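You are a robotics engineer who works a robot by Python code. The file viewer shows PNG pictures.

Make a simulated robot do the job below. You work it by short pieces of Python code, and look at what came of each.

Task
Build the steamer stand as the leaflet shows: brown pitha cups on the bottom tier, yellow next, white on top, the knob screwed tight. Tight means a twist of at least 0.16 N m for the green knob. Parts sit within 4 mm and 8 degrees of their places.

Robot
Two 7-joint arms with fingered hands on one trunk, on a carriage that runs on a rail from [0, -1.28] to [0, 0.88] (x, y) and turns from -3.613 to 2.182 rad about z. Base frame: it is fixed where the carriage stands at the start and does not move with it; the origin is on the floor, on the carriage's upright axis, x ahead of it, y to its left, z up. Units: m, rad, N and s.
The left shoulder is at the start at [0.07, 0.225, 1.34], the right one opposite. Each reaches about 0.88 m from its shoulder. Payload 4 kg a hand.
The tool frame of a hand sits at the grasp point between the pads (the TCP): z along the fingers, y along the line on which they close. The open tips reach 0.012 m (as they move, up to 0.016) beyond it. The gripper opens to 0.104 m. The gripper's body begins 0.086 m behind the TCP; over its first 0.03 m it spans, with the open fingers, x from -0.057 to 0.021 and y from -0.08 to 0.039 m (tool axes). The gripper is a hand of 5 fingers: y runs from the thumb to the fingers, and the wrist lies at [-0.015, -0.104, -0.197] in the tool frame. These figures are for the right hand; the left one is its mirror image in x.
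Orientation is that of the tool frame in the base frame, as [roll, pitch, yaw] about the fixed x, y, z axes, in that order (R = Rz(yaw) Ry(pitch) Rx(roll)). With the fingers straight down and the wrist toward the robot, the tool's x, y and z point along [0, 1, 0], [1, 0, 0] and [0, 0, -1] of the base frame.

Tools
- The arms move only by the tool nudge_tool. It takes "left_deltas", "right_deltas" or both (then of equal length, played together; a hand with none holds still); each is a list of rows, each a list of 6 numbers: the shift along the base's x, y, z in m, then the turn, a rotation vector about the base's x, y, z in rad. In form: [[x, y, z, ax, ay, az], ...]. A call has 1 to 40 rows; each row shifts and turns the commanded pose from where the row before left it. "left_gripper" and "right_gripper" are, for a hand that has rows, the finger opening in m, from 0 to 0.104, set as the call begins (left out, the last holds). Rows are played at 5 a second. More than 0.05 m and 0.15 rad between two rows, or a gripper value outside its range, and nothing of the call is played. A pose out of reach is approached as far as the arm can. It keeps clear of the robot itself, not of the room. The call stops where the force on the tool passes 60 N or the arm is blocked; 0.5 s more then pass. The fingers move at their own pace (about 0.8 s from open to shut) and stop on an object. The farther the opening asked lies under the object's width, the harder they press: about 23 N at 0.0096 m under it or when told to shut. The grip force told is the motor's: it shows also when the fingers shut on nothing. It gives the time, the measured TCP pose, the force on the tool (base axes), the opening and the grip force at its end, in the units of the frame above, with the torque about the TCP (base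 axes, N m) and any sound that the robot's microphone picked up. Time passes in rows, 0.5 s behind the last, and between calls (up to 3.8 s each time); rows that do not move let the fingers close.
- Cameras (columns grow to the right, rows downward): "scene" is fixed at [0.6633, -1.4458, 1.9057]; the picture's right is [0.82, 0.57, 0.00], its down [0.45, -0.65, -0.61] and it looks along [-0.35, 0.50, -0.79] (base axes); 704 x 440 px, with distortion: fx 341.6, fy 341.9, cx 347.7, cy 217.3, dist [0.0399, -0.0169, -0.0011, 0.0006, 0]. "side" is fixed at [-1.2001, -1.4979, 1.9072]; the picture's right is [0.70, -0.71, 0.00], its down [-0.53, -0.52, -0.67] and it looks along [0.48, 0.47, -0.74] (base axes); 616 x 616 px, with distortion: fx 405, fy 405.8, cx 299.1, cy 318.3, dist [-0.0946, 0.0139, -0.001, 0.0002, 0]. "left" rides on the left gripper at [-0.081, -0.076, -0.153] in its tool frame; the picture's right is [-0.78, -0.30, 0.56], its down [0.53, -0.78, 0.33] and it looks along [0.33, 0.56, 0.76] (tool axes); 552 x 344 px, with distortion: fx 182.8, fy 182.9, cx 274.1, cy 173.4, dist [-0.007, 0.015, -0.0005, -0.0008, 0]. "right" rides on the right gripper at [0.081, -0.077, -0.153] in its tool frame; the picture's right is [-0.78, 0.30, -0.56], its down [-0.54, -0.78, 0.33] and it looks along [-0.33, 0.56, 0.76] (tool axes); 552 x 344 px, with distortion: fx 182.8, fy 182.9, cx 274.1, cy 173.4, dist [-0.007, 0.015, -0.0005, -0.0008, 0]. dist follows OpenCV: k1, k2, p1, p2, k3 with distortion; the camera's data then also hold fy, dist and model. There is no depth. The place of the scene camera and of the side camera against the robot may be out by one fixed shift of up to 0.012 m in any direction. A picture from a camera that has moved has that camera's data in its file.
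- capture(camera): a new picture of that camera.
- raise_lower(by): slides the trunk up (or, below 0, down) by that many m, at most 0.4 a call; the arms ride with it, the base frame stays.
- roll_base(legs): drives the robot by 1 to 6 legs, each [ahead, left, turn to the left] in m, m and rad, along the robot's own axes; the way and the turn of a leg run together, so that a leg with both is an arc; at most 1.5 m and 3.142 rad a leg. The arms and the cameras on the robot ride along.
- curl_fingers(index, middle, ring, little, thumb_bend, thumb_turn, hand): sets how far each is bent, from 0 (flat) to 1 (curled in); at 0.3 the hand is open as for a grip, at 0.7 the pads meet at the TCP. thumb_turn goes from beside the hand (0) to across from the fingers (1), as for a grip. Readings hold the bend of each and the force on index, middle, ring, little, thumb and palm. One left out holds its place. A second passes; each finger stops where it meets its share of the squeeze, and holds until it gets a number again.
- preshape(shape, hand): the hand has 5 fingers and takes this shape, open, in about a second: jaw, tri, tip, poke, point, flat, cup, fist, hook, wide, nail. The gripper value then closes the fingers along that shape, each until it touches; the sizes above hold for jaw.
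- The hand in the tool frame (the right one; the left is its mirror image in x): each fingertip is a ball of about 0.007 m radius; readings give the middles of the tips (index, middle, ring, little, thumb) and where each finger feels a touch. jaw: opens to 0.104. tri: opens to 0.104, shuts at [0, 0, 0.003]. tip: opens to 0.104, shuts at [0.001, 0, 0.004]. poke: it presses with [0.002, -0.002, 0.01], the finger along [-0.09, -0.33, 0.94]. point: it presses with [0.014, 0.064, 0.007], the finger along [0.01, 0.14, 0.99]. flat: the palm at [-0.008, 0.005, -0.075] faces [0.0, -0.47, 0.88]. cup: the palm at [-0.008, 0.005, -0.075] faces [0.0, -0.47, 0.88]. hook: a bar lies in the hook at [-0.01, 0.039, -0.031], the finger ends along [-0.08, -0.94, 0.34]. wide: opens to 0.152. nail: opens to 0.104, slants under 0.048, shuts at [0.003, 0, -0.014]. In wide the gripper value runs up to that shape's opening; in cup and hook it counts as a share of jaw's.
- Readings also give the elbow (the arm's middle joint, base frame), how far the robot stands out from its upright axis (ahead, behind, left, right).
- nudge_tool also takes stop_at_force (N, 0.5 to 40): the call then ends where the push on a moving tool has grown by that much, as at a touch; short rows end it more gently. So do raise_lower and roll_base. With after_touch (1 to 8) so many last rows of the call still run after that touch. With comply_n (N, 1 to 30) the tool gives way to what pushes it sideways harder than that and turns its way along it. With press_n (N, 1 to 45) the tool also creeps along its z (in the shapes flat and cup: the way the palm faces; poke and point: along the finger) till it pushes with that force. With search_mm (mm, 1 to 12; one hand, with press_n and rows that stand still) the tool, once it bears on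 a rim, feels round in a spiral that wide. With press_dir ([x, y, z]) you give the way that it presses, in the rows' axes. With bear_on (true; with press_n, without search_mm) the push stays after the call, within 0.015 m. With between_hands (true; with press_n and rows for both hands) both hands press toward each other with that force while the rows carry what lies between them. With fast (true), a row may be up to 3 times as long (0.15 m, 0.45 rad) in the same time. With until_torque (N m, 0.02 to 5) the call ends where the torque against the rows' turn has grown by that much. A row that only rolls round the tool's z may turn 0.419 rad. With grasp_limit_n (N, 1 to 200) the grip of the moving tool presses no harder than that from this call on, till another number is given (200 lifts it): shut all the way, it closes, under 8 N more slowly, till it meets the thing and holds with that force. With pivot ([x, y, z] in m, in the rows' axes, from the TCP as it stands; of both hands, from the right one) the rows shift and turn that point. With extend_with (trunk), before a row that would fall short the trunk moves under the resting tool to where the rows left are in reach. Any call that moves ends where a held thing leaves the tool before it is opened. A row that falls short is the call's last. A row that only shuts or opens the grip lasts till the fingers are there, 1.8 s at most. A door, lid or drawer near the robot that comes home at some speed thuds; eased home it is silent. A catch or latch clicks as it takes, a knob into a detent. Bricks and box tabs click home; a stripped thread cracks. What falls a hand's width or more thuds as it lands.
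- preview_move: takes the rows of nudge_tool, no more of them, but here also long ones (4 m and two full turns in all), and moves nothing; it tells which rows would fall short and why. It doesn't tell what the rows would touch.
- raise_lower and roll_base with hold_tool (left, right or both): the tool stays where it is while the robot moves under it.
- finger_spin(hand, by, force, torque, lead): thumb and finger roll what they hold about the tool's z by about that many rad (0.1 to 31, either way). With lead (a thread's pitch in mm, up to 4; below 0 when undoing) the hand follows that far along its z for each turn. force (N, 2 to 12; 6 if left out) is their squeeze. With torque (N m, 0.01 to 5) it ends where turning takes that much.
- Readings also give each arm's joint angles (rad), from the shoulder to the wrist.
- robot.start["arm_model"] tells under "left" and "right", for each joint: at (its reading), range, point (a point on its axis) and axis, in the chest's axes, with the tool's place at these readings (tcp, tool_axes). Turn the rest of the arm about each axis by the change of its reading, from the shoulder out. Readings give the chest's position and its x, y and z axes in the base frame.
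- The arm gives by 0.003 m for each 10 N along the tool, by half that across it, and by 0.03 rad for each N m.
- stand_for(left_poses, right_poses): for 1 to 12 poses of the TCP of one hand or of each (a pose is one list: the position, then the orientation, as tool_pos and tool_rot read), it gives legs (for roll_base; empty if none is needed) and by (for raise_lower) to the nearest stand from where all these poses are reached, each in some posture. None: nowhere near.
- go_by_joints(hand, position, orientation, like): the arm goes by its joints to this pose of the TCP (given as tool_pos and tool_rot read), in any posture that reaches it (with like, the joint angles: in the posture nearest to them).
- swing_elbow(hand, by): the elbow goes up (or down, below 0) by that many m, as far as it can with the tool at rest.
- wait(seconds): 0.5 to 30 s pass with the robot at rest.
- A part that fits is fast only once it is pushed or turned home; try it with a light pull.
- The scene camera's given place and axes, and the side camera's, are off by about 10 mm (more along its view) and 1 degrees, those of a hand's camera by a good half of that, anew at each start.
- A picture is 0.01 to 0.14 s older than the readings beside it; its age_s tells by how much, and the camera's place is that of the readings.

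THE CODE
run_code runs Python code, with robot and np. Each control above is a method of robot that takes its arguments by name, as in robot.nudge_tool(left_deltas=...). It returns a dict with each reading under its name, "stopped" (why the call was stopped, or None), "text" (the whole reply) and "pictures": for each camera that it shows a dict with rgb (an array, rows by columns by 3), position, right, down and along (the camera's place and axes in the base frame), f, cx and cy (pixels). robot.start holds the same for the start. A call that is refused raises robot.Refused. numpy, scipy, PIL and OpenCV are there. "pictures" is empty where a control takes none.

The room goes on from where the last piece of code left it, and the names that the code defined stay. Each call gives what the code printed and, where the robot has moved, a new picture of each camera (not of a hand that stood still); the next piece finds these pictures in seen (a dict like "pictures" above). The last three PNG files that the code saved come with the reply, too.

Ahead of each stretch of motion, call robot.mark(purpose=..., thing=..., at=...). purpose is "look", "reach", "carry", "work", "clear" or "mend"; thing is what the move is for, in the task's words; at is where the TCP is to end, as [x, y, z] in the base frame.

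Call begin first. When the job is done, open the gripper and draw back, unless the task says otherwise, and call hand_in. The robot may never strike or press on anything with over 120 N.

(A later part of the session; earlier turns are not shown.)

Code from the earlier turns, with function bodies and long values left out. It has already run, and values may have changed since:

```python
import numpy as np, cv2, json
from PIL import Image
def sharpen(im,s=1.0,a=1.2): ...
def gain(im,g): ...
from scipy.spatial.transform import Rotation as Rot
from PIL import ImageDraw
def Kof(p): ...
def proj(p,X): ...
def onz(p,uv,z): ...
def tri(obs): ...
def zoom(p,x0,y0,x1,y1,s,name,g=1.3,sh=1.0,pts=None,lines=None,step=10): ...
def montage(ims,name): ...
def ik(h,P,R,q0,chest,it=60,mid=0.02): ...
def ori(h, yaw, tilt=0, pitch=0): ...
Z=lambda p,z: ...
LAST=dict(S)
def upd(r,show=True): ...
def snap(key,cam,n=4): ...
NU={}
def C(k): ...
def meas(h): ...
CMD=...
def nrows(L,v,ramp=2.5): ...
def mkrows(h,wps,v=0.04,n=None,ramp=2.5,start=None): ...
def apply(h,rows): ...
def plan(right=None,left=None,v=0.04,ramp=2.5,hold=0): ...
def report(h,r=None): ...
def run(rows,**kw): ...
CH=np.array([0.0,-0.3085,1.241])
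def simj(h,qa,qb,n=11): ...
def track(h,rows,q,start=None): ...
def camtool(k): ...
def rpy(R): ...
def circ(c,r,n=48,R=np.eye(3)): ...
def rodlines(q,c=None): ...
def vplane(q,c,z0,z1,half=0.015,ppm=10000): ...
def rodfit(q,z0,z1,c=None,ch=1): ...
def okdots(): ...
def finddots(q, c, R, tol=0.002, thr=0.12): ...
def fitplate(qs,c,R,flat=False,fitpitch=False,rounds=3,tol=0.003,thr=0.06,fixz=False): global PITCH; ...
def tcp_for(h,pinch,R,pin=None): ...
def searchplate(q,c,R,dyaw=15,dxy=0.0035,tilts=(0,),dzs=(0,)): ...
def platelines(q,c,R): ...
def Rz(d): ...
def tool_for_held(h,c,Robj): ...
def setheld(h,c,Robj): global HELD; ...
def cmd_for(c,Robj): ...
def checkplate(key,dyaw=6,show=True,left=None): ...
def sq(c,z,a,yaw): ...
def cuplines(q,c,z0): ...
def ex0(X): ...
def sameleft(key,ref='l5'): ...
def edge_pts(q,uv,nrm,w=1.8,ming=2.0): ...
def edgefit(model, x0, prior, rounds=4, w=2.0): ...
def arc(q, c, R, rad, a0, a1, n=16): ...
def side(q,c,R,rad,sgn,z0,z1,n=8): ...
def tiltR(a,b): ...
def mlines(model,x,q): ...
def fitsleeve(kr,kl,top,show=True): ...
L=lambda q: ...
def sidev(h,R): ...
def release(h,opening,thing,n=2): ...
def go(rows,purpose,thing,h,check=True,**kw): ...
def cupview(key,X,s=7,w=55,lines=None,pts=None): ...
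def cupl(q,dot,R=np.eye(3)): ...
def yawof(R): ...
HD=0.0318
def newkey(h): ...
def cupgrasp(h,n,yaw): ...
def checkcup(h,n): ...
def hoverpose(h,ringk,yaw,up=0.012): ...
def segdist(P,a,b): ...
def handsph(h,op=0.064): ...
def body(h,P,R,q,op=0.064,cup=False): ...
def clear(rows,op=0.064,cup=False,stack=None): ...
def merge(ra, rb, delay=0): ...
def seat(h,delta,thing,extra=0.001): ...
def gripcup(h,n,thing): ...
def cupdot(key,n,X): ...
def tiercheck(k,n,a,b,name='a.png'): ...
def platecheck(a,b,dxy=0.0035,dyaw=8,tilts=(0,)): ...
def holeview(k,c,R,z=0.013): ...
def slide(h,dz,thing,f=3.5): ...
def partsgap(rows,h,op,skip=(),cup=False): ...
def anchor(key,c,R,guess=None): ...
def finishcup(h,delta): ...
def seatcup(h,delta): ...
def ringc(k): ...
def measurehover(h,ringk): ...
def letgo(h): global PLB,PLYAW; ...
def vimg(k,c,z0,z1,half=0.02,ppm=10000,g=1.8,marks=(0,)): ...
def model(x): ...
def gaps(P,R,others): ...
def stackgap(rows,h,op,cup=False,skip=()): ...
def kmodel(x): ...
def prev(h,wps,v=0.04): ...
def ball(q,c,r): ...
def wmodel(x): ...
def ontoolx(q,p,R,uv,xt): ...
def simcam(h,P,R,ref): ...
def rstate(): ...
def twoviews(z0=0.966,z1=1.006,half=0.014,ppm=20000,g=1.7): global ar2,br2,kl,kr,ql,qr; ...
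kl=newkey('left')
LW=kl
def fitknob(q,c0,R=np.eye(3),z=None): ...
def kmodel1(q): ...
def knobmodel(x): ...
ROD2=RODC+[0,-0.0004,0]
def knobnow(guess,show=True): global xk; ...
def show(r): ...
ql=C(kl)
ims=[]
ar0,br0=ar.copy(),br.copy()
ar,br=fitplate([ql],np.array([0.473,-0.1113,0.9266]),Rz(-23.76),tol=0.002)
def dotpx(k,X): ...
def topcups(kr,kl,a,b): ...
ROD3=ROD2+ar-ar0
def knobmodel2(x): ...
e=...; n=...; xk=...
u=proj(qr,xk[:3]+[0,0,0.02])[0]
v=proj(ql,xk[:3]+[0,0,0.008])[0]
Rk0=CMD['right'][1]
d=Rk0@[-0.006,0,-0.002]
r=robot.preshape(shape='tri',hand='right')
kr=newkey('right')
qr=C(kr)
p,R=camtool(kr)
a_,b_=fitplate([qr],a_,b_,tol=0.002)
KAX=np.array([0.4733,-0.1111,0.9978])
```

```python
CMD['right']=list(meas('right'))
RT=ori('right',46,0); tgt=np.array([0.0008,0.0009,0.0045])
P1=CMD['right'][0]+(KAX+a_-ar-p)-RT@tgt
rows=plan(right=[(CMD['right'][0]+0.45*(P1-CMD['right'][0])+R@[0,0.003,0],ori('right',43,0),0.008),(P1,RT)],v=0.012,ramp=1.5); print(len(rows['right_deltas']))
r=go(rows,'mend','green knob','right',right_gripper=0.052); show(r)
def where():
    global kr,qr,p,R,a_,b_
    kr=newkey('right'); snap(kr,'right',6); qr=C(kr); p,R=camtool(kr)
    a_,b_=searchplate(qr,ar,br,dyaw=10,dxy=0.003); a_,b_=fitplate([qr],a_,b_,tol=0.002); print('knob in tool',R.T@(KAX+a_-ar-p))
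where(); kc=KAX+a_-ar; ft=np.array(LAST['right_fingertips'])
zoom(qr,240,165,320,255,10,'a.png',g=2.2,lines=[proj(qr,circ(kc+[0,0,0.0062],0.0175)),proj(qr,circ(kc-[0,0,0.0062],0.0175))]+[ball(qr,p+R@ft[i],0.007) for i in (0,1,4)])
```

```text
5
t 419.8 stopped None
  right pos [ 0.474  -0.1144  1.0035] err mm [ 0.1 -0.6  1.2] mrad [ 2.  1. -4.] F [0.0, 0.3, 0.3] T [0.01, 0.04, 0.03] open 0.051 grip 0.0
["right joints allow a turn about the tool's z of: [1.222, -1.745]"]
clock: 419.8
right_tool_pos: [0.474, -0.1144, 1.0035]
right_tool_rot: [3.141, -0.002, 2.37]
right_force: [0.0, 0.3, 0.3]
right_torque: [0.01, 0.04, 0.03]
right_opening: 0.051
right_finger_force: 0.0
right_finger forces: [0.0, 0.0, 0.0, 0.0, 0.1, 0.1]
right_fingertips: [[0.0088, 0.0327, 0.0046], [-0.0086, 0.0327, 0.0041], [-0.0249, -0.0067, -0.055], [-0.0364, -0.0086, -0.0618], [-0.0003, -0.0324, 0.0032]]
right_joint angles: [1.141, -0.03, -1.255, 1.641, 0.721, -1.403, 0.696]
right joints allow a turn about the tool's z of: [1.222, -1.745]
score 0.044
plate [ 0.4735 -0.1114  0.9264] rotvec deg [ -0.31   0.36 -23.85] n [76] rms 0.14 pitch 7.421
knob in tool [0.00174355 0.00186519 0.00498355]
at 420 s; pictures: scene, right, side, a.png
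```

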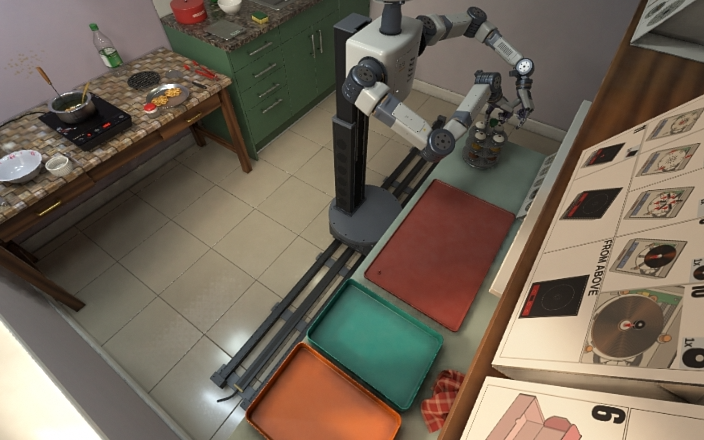

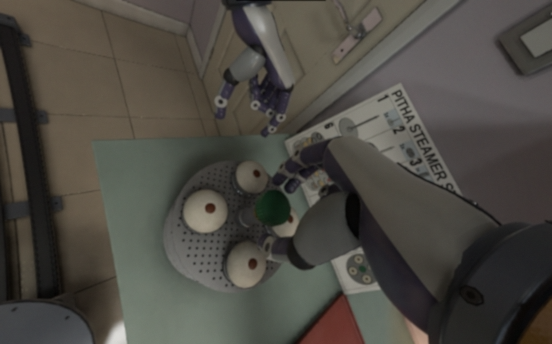

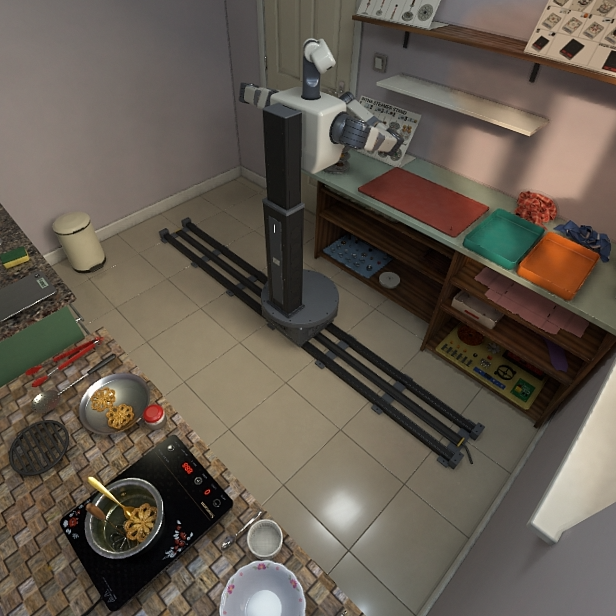

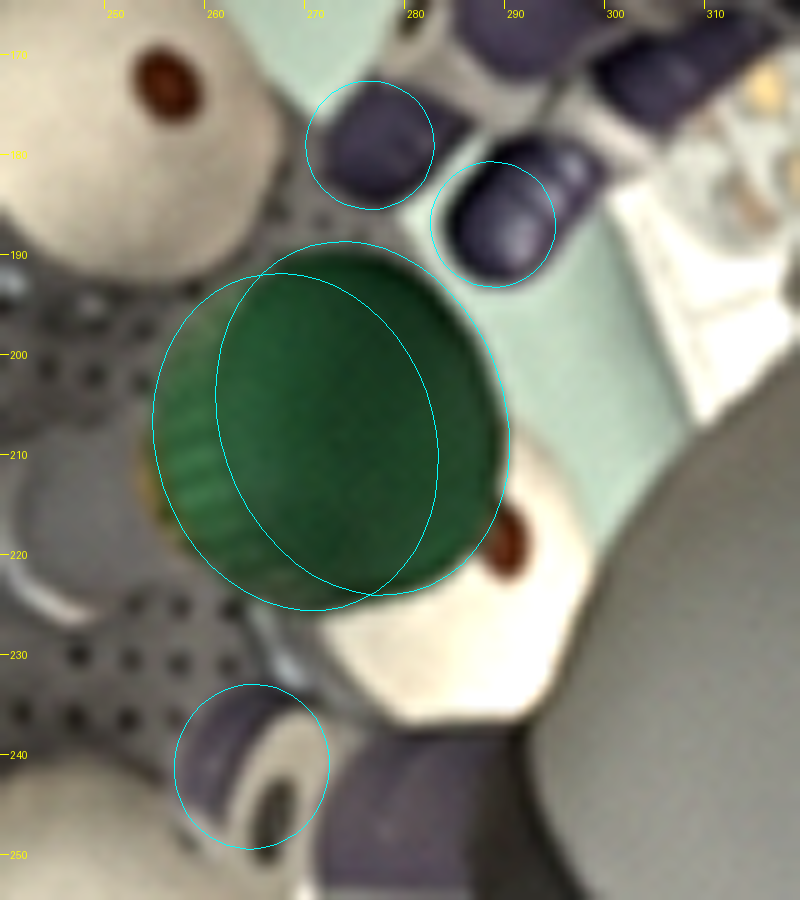

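```python
d=RT@[0.0016,0.0002,0.0003]
r=go({'right_deltas':[np.r_[d,0,0,0].tolist()]+[[0.]*6]*4},'mend','green knob','right',check=False,right_gripper=0.024,grasp_limit_n=18); show(r)
where()
```

```text
t 421.3 stopped None
  right pos [ 0.4724 -0.1126  1.0029] err mm [-0.5 -0.1  0.9] mrad [ 3. -0. -5.] F [0.5, -0.9, 0.1] T [0.0, -0.02, -0.03] open 0.0277 grip 11.2
["right joints allow a turn about the tool's z of: [1.222, -1.745]"]
clock: 421.3
right_tool_pos: [0.4724, -0.1126, 1.0029]
right_tool_rot: [3.139, -0.002, 2.369]
right_force: [0.5, -0.9, 0.1]
right_mean force: [-0.18, -1.41, -0.17]
right_torque: [0.0, -0.02, -0.03]
right_opening: 0.0277
right_finger_force: 11.2
right_finger forces: [7.1, 4.6, 0.0, 0.0, 12.3, 0.1]
right_fingertips: [[0.0095, 0.0207, 0.0034], [-0.0092, 0.0201, 0.0033], [-0.025, -0.0075, -0.0625], [-0.0357, -0.0067, -0.0683], [-0.0004, -0.0208, 0.0029]]
right_touch: [[0.009, 0.0171, 0.0042], [-0.0058, 0.016, 0.0029], -, -, [-0.0002, -0.0153, 0.0017]]
right_joint angles: [1.171, -0.026, -1.285, 1.637, 0.742, -1.382, 0.724]
right joints allow a turn about the tool's z of: [1.222, -1.745]
score 0.055
plate [ 0.4742 -0.11    0.9267] rotvec deg [ -0.28   0.43 -23.77] n [87] rms 0.13 pitch 7.421
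knob in tool [0.00053459 0.00076975 0.004378  ]
at 421 s; pictures: scene, right, side
```

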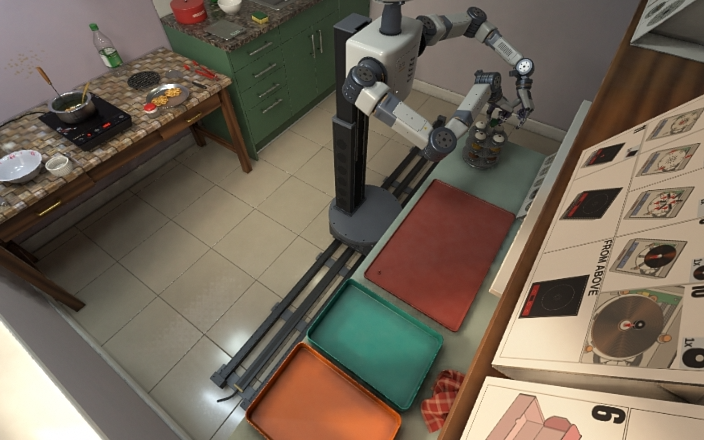

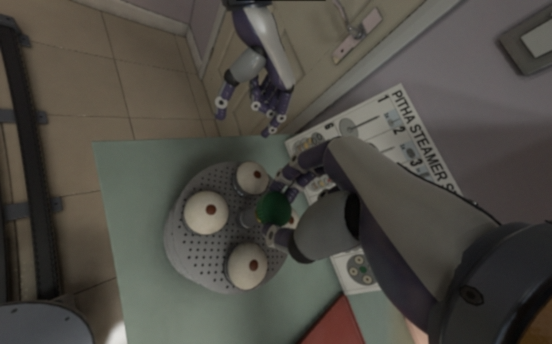

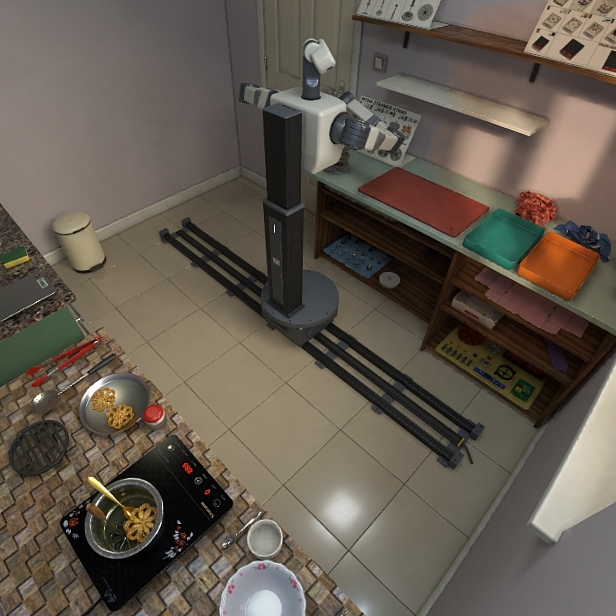

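```python
c_=robot.capture(camera='right'); print([k_ for k_ in c_ if k_!='pictures'][:40])
robot.mark(purpose='work',thing='green knob',at=CMD['right'][0].tolist())
r=run({'right_deltas':[[0.]*6]*4},right_gripper=0.017,grasp_limit_n=20,press_n=6); show(r)
```

```text
['stopped', 'text', 'taken']
t 422.6 stopped None
  right pos [ 0.4731 -0.1126  1.0015] err mm [ 0.2 -0.1 -0.5] mrad [ 5. -2. -4.] F [0.2, -1.7, 6.2] T [0.03, 0.01, -0.08] open 0.027 grip 20.3
["right joints allow a turn about the tool's z of: [1.222, -1.745]"]
clock: 422.6
right_tool_pos: [0.4731, -0.1126, 1.0015]
right_tool_rot: [3.137, -0.002, 2.37]
right_force: [0.2, -1.7, 6.2]
right_mean force: [0.47, -1.84, 6.32]
right_torque: [0.03, 0.01, -0.08]
right_opening: 0.027
right_finger_force: 20.3
right_finger forces: [11.7, 7.9, 0.0, 0.0, 20.3, 0.0]
right_fingertips: [[0.0095, 0.0207, 0.0034], [-0.0091, 0.0186, 0.0034], [-0.0254, -0.0047, -0.0652], [-0.0369, -0.0058, -0.0697], [-0.0004, -0.0208, 0.0029]]
right_touch: [[0.0076, 0.0168, 0.0049], [-0.0061, 0.0162, 0.0029], -, -, [-0.0001, -0.016, 0.0021]]
right_joint angles: [1.168, -0.024, -1.286, 1.637, 0.737, -1.379, 0.726]
right joints allow a turn about the tool's z of: [1.222, -1.745]
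at 423 s; pictures: scene, side
```

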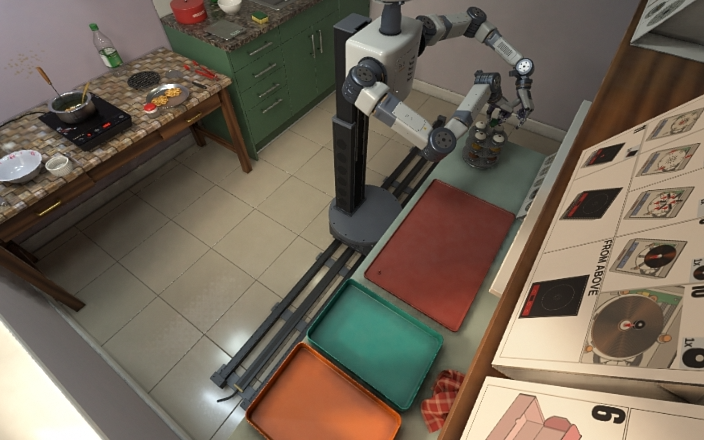

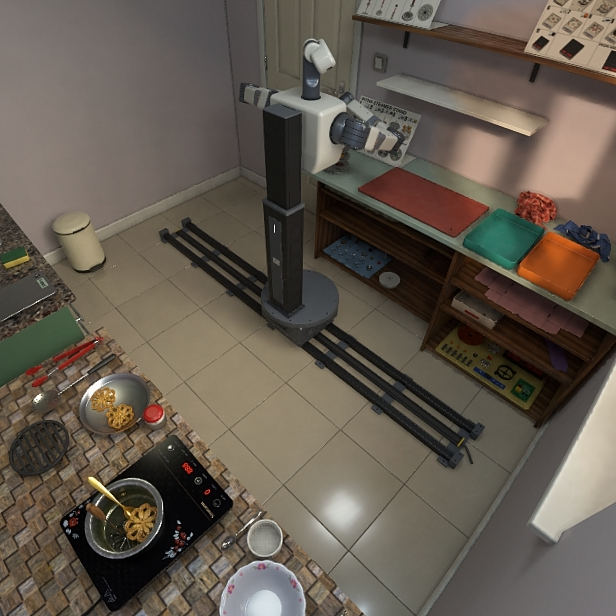

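```python
robot.mark(purpose='work',thing='green knob',at=CMD['right'][0].tolist())
r=run({'right_deltas':[[0,0,0,0,0,-0.025]]*12},press_n=6,until_torque=0.27); show(r)
where()
```

```text
t 426.6 stopped stopped in row 12 (right hand): the torque grew by the amount asked; the commanded pose is now the measured one
  right pos [ 0.4728 -0.1128  1.0017] err mm [-0.3 -0.2  0.2] mrad [ 3.  2. 42.] F [-0.9, -3.6, 0.7] T [0.0, 0.05, 0.28] open 0.025 grip 17.5
["right joints allow a turn about the tool's z of: [0.873, -2.094]", 'stopped in row 12 (right hand): the torque grew by the amount asked; the commanded pose is now the measured one']
clock: 426.6
right_tool_pos: [0.4728, -0.1128, 1.0017]
right_tool_rot: [3.137, -0.006, 2.112]
right_force: [-0.9, -3.6, 0.7]
right_torque: [0.0, 0.05, 0.28]
right_opening: 0.025
right_finger_force: 17.5
right_finger forces: [10.9, 4.9, 0.0, 0.0, 19.7, 0.0]
right_fingertips: [[0.0084, 0.02, 0.004], [-0.0091, 0.0186, 0.0034], [-0.0251, -0.004, -0.0658], [-0.0369, -0.0058, -0.0697], [-0.0008, -0.0204, 0.0032]]
right_touch: [[0.008, 0.0153, 0.0032], [-0.0073, 0.0148, 0.0028], -, -, [0.0005, -0.0158, 0.0022]]
right_joint angles: [1.15, -0.08, -1.293, 1.642, 0.6, -1.529, 0.977]
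right joints allow a turn about the tool's z of: [0.873, -2.094]
stopped in row 12 (right hand): the torque grew by the amount asked; the commanded pose is now the measured one
score 0.057
plate [ 0.4736 -0.1111  0.9266] rotvec deg [  0.07   0.48 -24.41] n [85] rms 0.15 pitch 7.421
knob in tool [0.0006643  0.00074909 0.00388963]
at 427 s; pictures: scene, right, side
```

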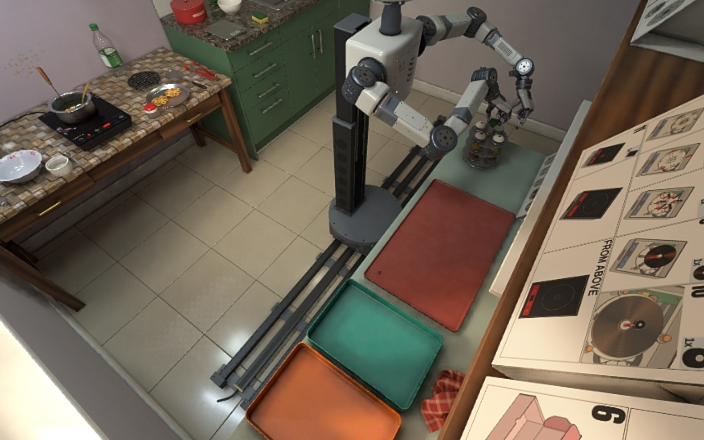

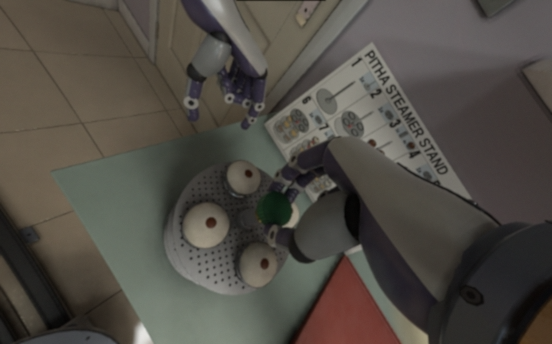

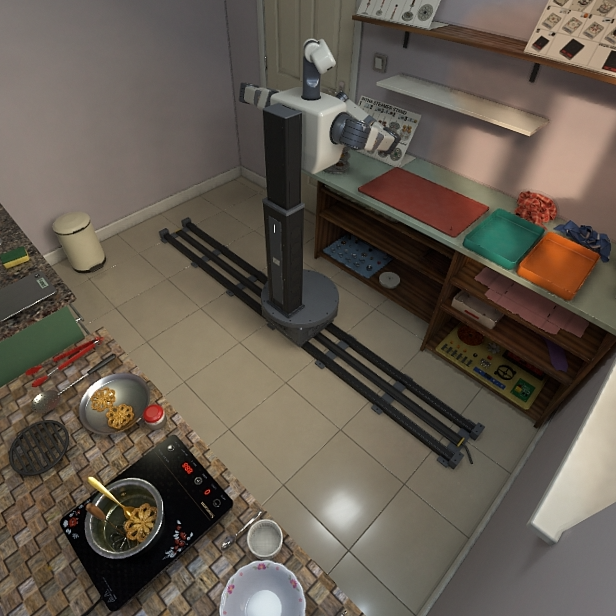

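```python
T=[]
for i in range(4):
    r=robot.wait(seconds=0.5); upd(r,False); T.append(r['right_torque']+r['right_force'])
T=np.array(T); print(T,T.mean(0)); show(r)
```

```text
[[-0.01 -0.02  0.35 -0.4  -4.4   1.  ]
 [-0.02  0.    0.34 -1.7  -3.4   0.9 ]
 [-0.05  0.01  0.32 -0.2  -3.5   0.5 ]
 [-0.02  0.    0.37 -0.5  -4.4   1.6 ]] [-2.500e-02 -2.500e-03  3.450e-01 -7.000e-01 -3.925e+00  1.000e+00]
clock: 428.7
right_tool_pos: [0.4731, -0.1128, 1.0018]
right_tool_rot: [3.136, -0.005, 2.115]
right_force: [-0.5, -4.4, 1.6]
right_mean force: [-0.62, -3.82, 0.8]
right_torque: [-0.02, 0.0, 0.37]
right_opening: 0.0248
right_finger_force: 18.6
right_finger forces: [11.7, 5.7, 0.0, 0.0, 21.0, 0.0]
right_fingertips: [[0.0087, 0.0196, 0.0044], [-0.0091, 0.0186, 0.0034], [-0.0251, -0.004, -0.0658], [-0.0369, -0.0058, -0.0697], [-0.0008, -0.0204, 0.0032]]
right_touch: [[0.0066, 0.0156, 0.0045], [-0.0069, 0.0145, 0.0034], -, -, [-0.0002, -0.0158, 0.0024]]
right_joint angles: [1.15, -0.079, -1.293, 1.642, 0.6, -1.527, 0.976]
at 429 s; pictures: scene, side
```

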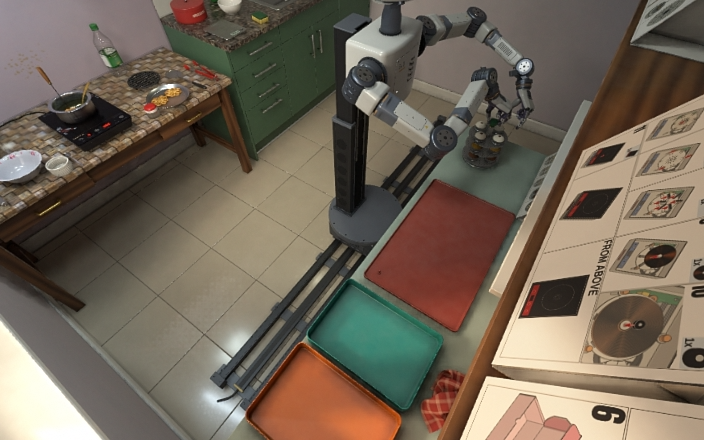

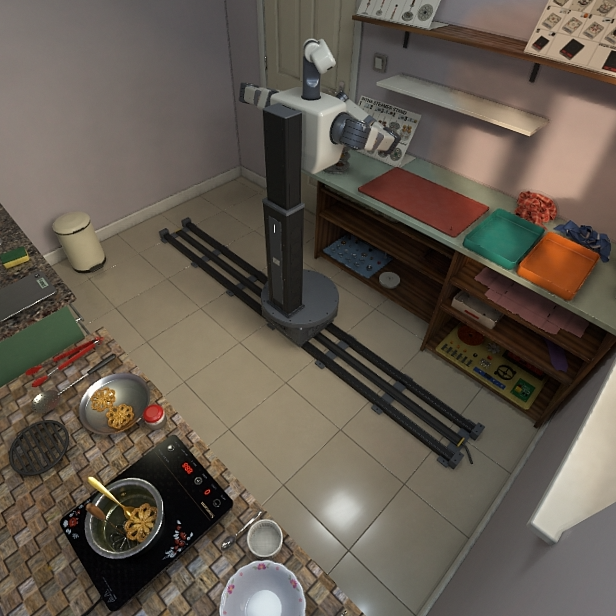

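```python
r=release('right',0.07,'green knob',n=3); show(r); where()
RX=np.array([0.4733,-0.1111,0.989]); PLC=ar.copy(); PLB=Rz(-24.4)
def search_view(h,ref,azs,R_now):
    out=[]; q0=np.array(LAST[h+'_joint angles']); P_now=meas(h)[0]
    pts=np.array([Z(RX,z)+[0.08*np.cos(a),0.08*np.sin(a),0] for z in (0.81,0.95) for a in np.arange(8)*np.pi/4]+[Z(RX,1.01)])
    for yw in (range(-80,1,15) if h=='left' else range(15,96,15)):
      for tl in (0,15,30,45):
        for pt in (0,15,30,45):
          Rl=ori(h,yw,tl,pt); off=simcam(h,np.zeros(3),Rl,ref)['position']
          for az in azs:
            for dist in (0.25,0.29):
              for cz in (0.92,0.945):
                cam=Z(RX,cz)+dist*np.array([np.cos(np.radians(az)),np.sin(np.radians(az)),0]); P=cam-off
                q_=simcam(h,P,Rl,ref)
                if ((pts-cam)@q_['along']).min()<0.05: continue
                u=proj(q_,pts); uu=u[:,0] if h=='left' else 552-u[:,0]
                if not(uu.max()<545 and uu.min()>10 and u[:,1].min()>3 and u[:,1].max()<340 and ((uu>300)|(u[:,1]<125)).all()): continue
                A=handsph(h,0.07); B=np.c_[P+A[:,:3]@Rl.T,A[:,3]]
                g2=(np.hypot(np.maximum(np.hypot(*(B[:,:2]-RX[:2]).T)-0.083,0),np.maximum(B[:,2]-0.96,0))-B[:,3]).min()
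                g3=(np.hypot(np.maximum(B[:,1]-0.06,0),np.maximum(B[:,2]-0.812,0))-B[:,3]).min()
                if g2<0.06 or g3<0.03 or (B[:,0]+B[:,3]).max()>0.68: continue
                cost=0.3*np.linalg.norm(Rot.from_matrix(Rl@R_now.T).as_rotvec())+np.linalg.norm(P-P_now)
                out.append((round(float(cost),3),yw,tl,pt,az,dist,cz,P.round(3).tolist(),round(float(g2),3),round(float(g3),3)))
    out.sort(); res=[]
    for o in out[:25]:
        q,e,er,m,el=ik(h,np.array(o[7]),ori(h,o[1],o[2],o[3]),q0,CH,it=30)
        if e<0.001 and m>0.15: print(o,round(m,2),el.round(2)); res.append(o)
        if len(res)>5: break
search_view('left','l132',(100,111,122),meas('left')[1]); print(); search_view('right',kr,(-60,-69,-80),meas('right')[1])
```

```text
t 430.8 stopped None
  right pos [ 0.4716 -0.1123  1.0019] err mm [-1.2  0.5  0.2] mrad [-0. -1.  3.] F [0.4, -0.1, 0.1] T [-0.02, 0.02, 0.01] open 0.0711 grip 0.1
["right joints allow a turn about the tool's z of: [1.047, -2.094]"]
clock: 430.8
right_tool_pos: [0.4716, -0.1123, 1.0019]
right_tool_rot: [3.136, -0.005, 2.115]
right_force: [0.4, -0.1, 0.1]
right_mean force: [0.31, -0.63, 0.06]
right_torque: [-0.02, 0.02, 0.01]
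right_opening: 0.0711
right_finger_force: 0.1
right_finger forces: [0.0, 0.1, 0.0, 0.1, 0.0, 0.1]
right_fingertips: [[0.0092, 0.0422, 0.004], [-0.0094, 0.0421, 0.0046], [-0.0251, -0.0072, -0.0559], [-0.0371, -0.0087, -0.0617], [0.0003, -0.0439, 0.0026]]
right_joint angles: [1.15, -0.079, -1.293, 1.644, 0.6, -1.529, 0.977]
right joints allow a turn about the tool's z of: [1.047, -2.094]
score 0.065
plate [ 0.4742 -0.111   0.9268] rotvec deg [  0.09   0.3  -24.2 ] n [95] rms 0.11 pitch 7.421
knob in tool [-0.00024631  0.00067246  0.00413119]
(0.303, -35, 30, 45, 111, 0.29, 0.945, [0.512, 0.058, 0.881], 0.071, 0.032) 0.36 [0.13 0.17 1.02]
(0.307, -20, 45, 45, 111, 0.29, 0.945, [0.514, 0.058, 0.886], 0.08, 0.035) 0.38 [0.12 0.15 1.  ]
(0.309, -5, 45, 45, 122, 0.25, 0.945, [0.507, 0.041, 0.886], 0.061, 0.034) 0.42 [0.05 0.13 0.98]
(0.314, -20, 30, 45, 122, 0.29, 0.945, [0.483, 0.073, 0.881], 0.085, 0.035) 0.35 [0.04 0.17 1.01]
(0.316, -35, 15, 45, 122, 0.29, 0.945, [0.484, 0.071, 0.885], 0.076, 0.041) 0.34 [0.05 0.18 1.03]
(0.317, -50, 15, 45, 111, 0.29, 0.945, [0.512, 0.055, 0.885], 0.061, 0.036) 0.34 [0.13 0.18 1.04]

(0.578, 45, 45, 45, -80, 0.29, 0.945, [0.608, -0.245, 0.883], 0.099, 0.032) 0.57 [ 0.37 -0.59  1.09]
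(0.594, 90, 0, 45, -80, 0.29, 0.945, [0.604, -0.24, 0.893], 0.071, 0.041) 0.45 [ 0.39 -0.59  1.14]
at 431 s; pictures: scene, right, side
```

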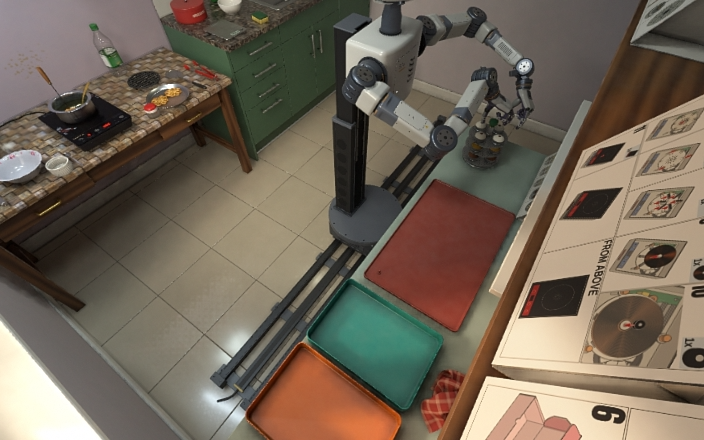

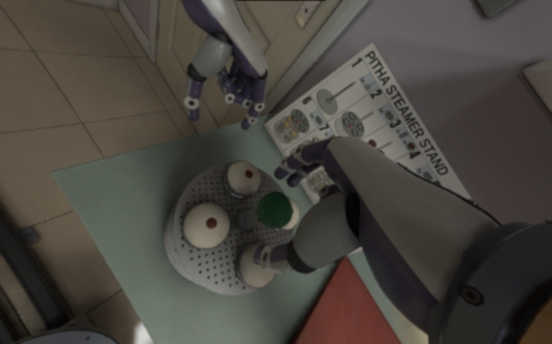

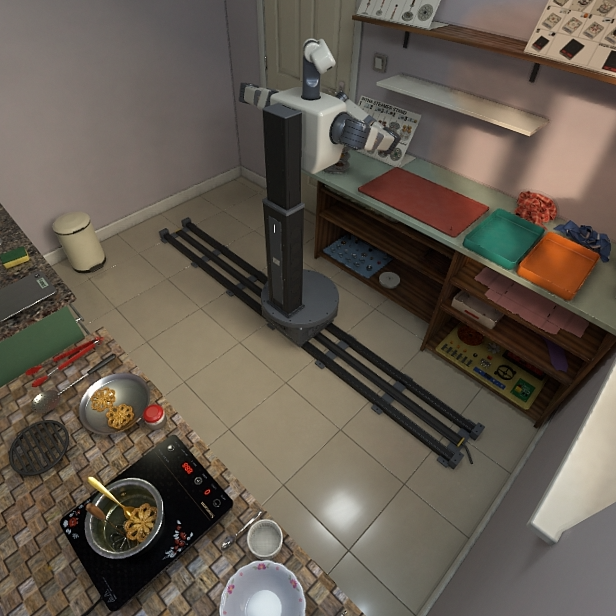

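```python
CMD['right']=list(meas('right'))
RLe=ori('left',-35,28,42); PLe=np.array([0.50,0.105,0.888])
RRe=ori('right',68,22,38); PRe=np.array([0.575,-0.31,0.89])
for h,P,Rr_,ref in(('left',PLe,RLe,'l132'),('right',PRe,RRe,kr)):
    q_=simcam(h,P,Rr_,ref); dv=q_['position']-RX; print(h,q_['position'].round(3),'az',np.degrees(np.arctan2(dv[1],dv[0])).round(0),np.hypot(*dv[:2]).round(2),proj(q_,np.array([Z(RX,0.82),Z(RX,0.93),Z(RX,1.01)])).round(0).tolist())
    A=handsph(h,0.07); B=np.c_[P+A[:,:3]@Rr_.T,A[:,3]]; print('  lowest',(B[:,2]-B[:,3]).min().round(3),'maxx',(B[:,0]+B[:,3]).max().round(3))
P0,R0c=CMD['right']
rr=plan(right=[(P0+0.012*sidev('right',R0c)+[0,0,0.035],R0c,0.02),(np.array([0.545,-0.26,1.01]),ori('right',50,12,15),0.06),(PRe,RRe)],v=0.035)
rl=plan(left=[(PLe,RLe)],v=0.025)
rows=merge(rr,rl); stackgap(rows,'right',0.07); stackgap(rows,'left',0.064); clear(rows,0.07); print(robot.preview_move(**rows)['text'][:300])
for h in('right','left'):
    P,Rr_=CMD[h]; q=np.array(LAST[h+'_joint angles']); lo=9
    for w in rows[h+'_deltas']:
        P=P+np.array(w[:3]); Rr_=Rot.from_rotvec(w[3:]).as_matrix()@Rr_; q=ik(h,P,Rr_,q,CH,it=8)[0]; B=body(h,P,Rr_,q,0.07); lo=min(lo,(B[:,2]-B[:,3]).min())
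    print(h,'lowest on the way',round(lo,3))
```

```text
left [0.357 0.2   0.961] az 110.0 0.33 [[379.0, 180.0], [369.0, 116.0], [361.0, 60.0]]
  lowest 0.85 maxx 0.544
right [ 0.497 -0.452  0.976] az -86.0 0.34 [[184.0, 168.0], [198.0, 109.0], [209.0, 57.0]]
  lowest 0.854 maxx 0.646
  stack gap {'plate': (0.063, 0), 'sleeve': (0.031, 0), 'tip': (0.03, 0), 'R': (0.036, 0), 'F': (0.039, 0), 'N': (0.041, 0), 'L': (0.036, 0), 'maxx': 0.646} rows 13
  stack gap {'plate': (0.059, 0), 'sleeve': (0.132, 0), 'tip': (0.139, 0), 'R': (0.17, 0), 'F': (0.118, 0), 'N': (0.117, 0), 'L': (0.065, 0), 'maxx': 0.584} rows 13
  right rod gap 0.029 row 0 part 0 | end gap 0.187 | min joint margin 0.33 end q [ 0.7  0.4 -0.8  1.1  2.1 -1.  -1.2] elbow [ 0.29 -0.64  1.01]
  left rod gap 0.137 row 0 part 0 | end gap 0.188 | min joint margin 0.01 end q [ 0.3  1.1 -0.6  1.1  2.9 -1.2 -1.6] elbow [0.13 0.21 1.08]
  arm-arm gap 0.117 row 0 of 13
every row is in reach
left fingertips at the last pose, as now bent (base frame): [[0.526, 0.086, 0.913], [0.495, 0.145, 0.916], [0.504, 0.161, 0.912], [0.511, 0.173, 0.912], [0.479, 0.119, 0.862]]
right fingertips at the last pose, as now bent (base frame): [[0.581, -0.274, 0.915], [0.598, -0.277, 
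right lowest on the way 0.854
left lowest on the way 0.85
at 431 s; pictures: scene, side
```

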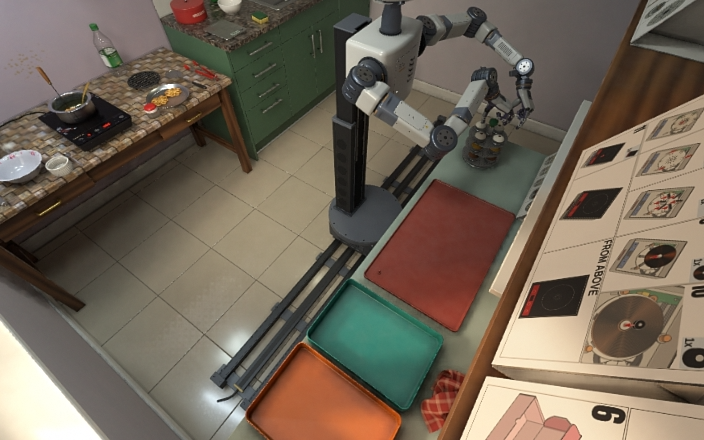

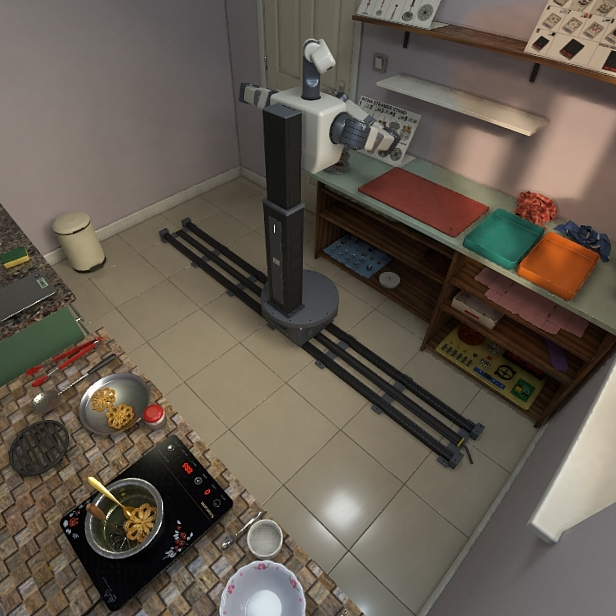

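```python
r=go(rows,'clear','steamer stand','right',left_gripper=0.07,right_gripper=0.08,grasp_limit_n=200)
kr=newkey('right'); snap(kr,'right',8); kl=newkey('left'); snap(kl,'left',8); print(kr,kl)
def sideimg(k,lines=True):
    q=C(k); half,ppm,z0,z1=0.105,5000,0.775,1.025
    im,az,u=vplane(q,RX,z0,z1,half,ppm); I=Image.fromarray(gain(sharpen(im,5,0.9),1.9)); return I
sideimg(kr).save('a.png'); sideimg(kl).save('b.png')
```

```text
t 433.7 stopped None
  right pos [ 0.5767 -0.3093  0.8893] err mm [ 1.7  0.7 -0.7] mrad [ -2.  12. -11.] F [0.0, 0.9, 0.5] T [-0.02, 0.03, -0.03] open 0.081 grip 0.2
  left pos [0.5015 0.1031 0.8889] err mm [ 1.5 -1.9  0.9] mrad [-1. -2. 10.] F [0.3, 0.1, 0.0] T [-0.02, -0.02, 0.01] open 0.071 grip 0.1
["left joints allow a turn about the tool's z of: [0.873, -1.047]", "right joints allow a turn about the tool's z of: [0.698, -0.873]"]
r169 l170
at 434 s; pictures: scene, right, left, side, a.png, b.png
```

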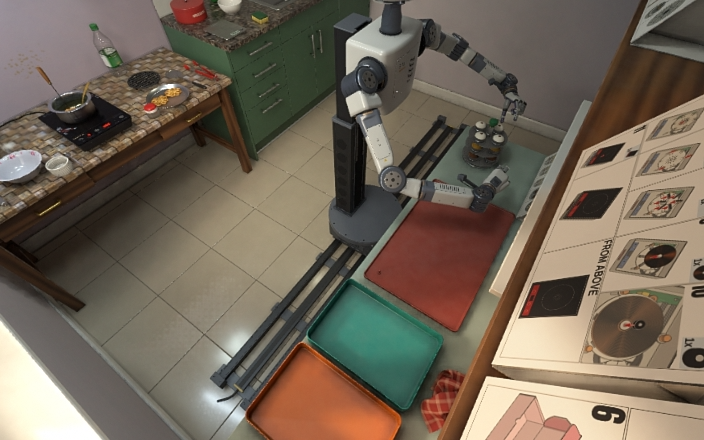

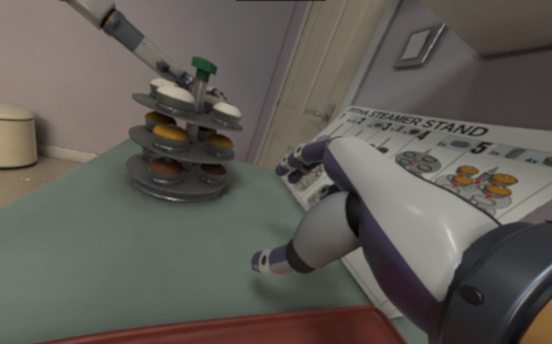

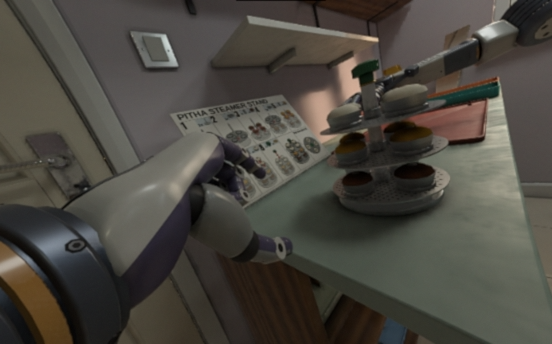

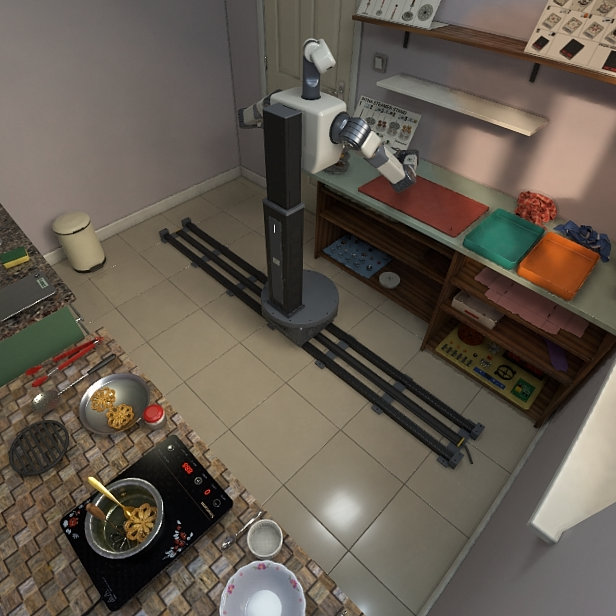

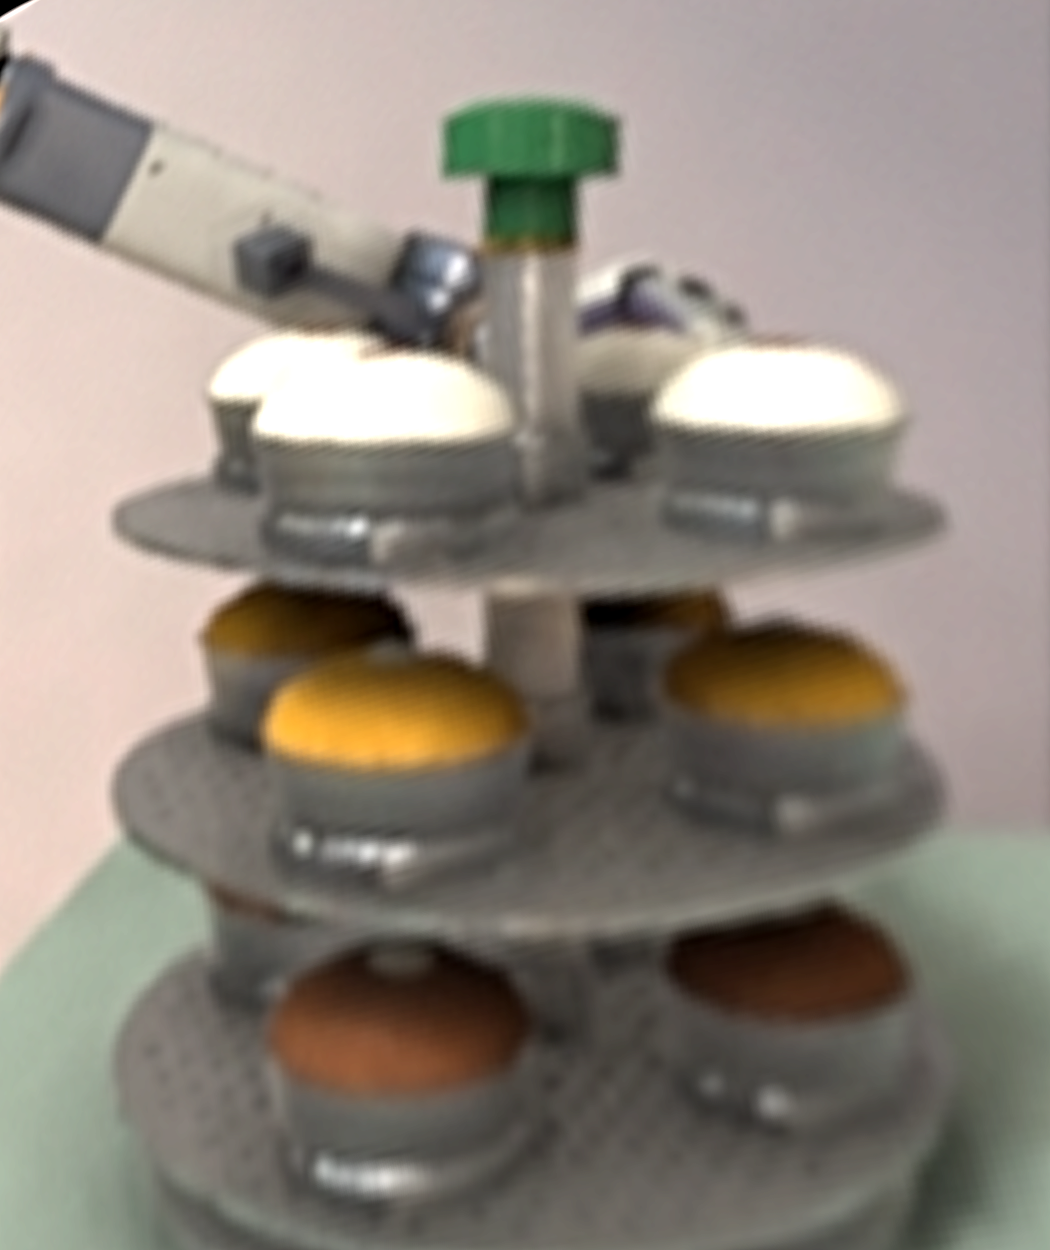

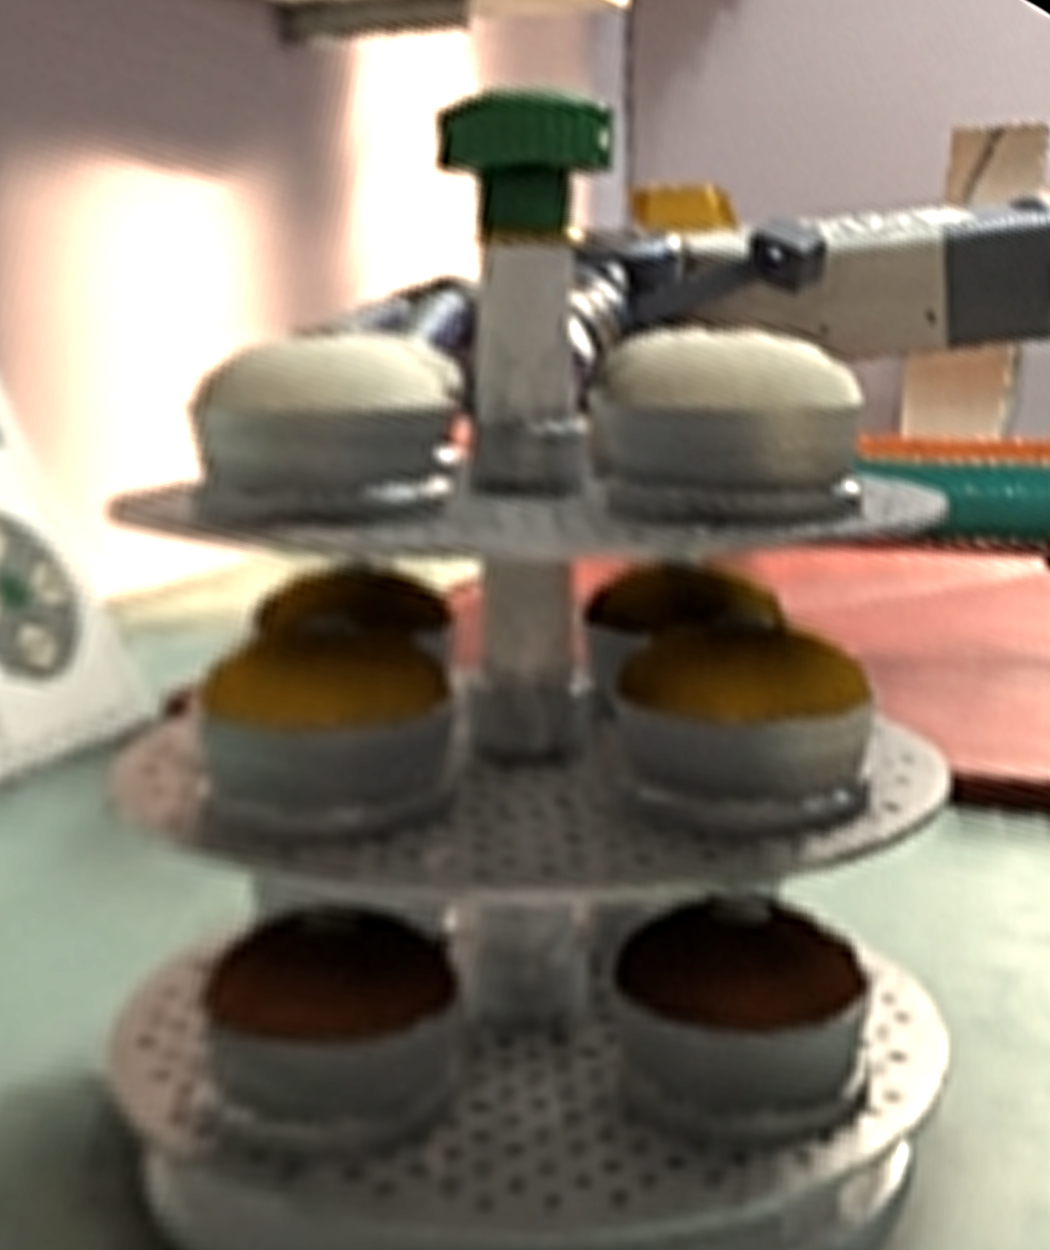

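```python
qr,ql=C(kr),C(kl)
res={}
for nm,z in(('tier1',0.822),('tier2',0.874),('tier3',0.926)):
    for k in (kr,kl):
        try:
            a_,b_=searchplate(C(k),Z(RX,z),Rz(-22.5),dyaw=5,dxy=0.002,dzs=(-0.002,-0.001,0,0.001,0.002))
            print(nm,k,end=' '); a_,b_=fitplate([C(k)],a_,b_,tol=0.002,flat=True,thr=0.03); res[nm,k]=(a_,yawof(b_))
        except Exception as ex: print(nm,k,'fail',ex)
# cups by their side outlines and pitha edge in both side views
ANG={'F':0,'L':90,'N':180,'R':-90}
def cupimg(k,yaws):
    q=C(k); half,ppm,z0,z1=0.1,5000,0.79,0.975
    im,az,u=vplane(q,RX,z0,z1,half,ppm); I=Image.fromarray(gain(sharpen(im,5,0.9),2.1)); D=ImageDraw.Draw(I)
    a=np.radians(az); n=np.array([np.cos(a),np.sin(a),0]); rt_=np.array([np.sin(a),-np.cos(a),0])
    def f(X):
        t=((RX-q['position'])@n)/((X-q['position'])@n); Y=q['position']+(X-q['position'])*t[:,None]
        return [tuple(v) for v in np.c_[((Y-RX)@rt_+half)*ppm,(z1-Y[:,2])*ppm]]
    for z,yw in zip((0.822,0.874,0.926),yaws):
        D.line(f(circ(Z(RX,z),0.082,96)),fill=(255,0,255))
        for rk in ANG:
            c_=Z(RX,z+HD-0.012)+0.053*Rz(yw+ANG[rk])[:,0]
            if (c_-RX)@n<0: D.line(f(circ(c_,0.0245)),fill=(0,255,255))
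    return I
cupimg(kr,(-22,-22,-22)).save('a.png'); cupimg(kl,(-22,-22,-22)).save('b.png')
```

```text
score -0.0
tier1 r169 tier1 r169 fail need at least one array to concatenate
score 0.029
tier1 l170 plate [ 0.4734 -0.1121  0.8235] rotvec deg [ -0.    0.  -21.4] n [35] rms 0.14 pitch 7.421
score 0.003
tier2 r169 tier2 r169 fail need at least one array to concatenate
score -0.004
tier2 l170 plate [ 0.477 -0.108  0.874] rotvec deg [ -0.     0.   -22.06] n [10] rms 0.27 pitch 7.421
score 0.04
tier3 r169 tier3 r169 fail need at least one array to concatenate
score 0.038
tier3 l170 tier3 l170 fail need at least one array to concatenate
at 434 s; pictures: a.png, b.png
```

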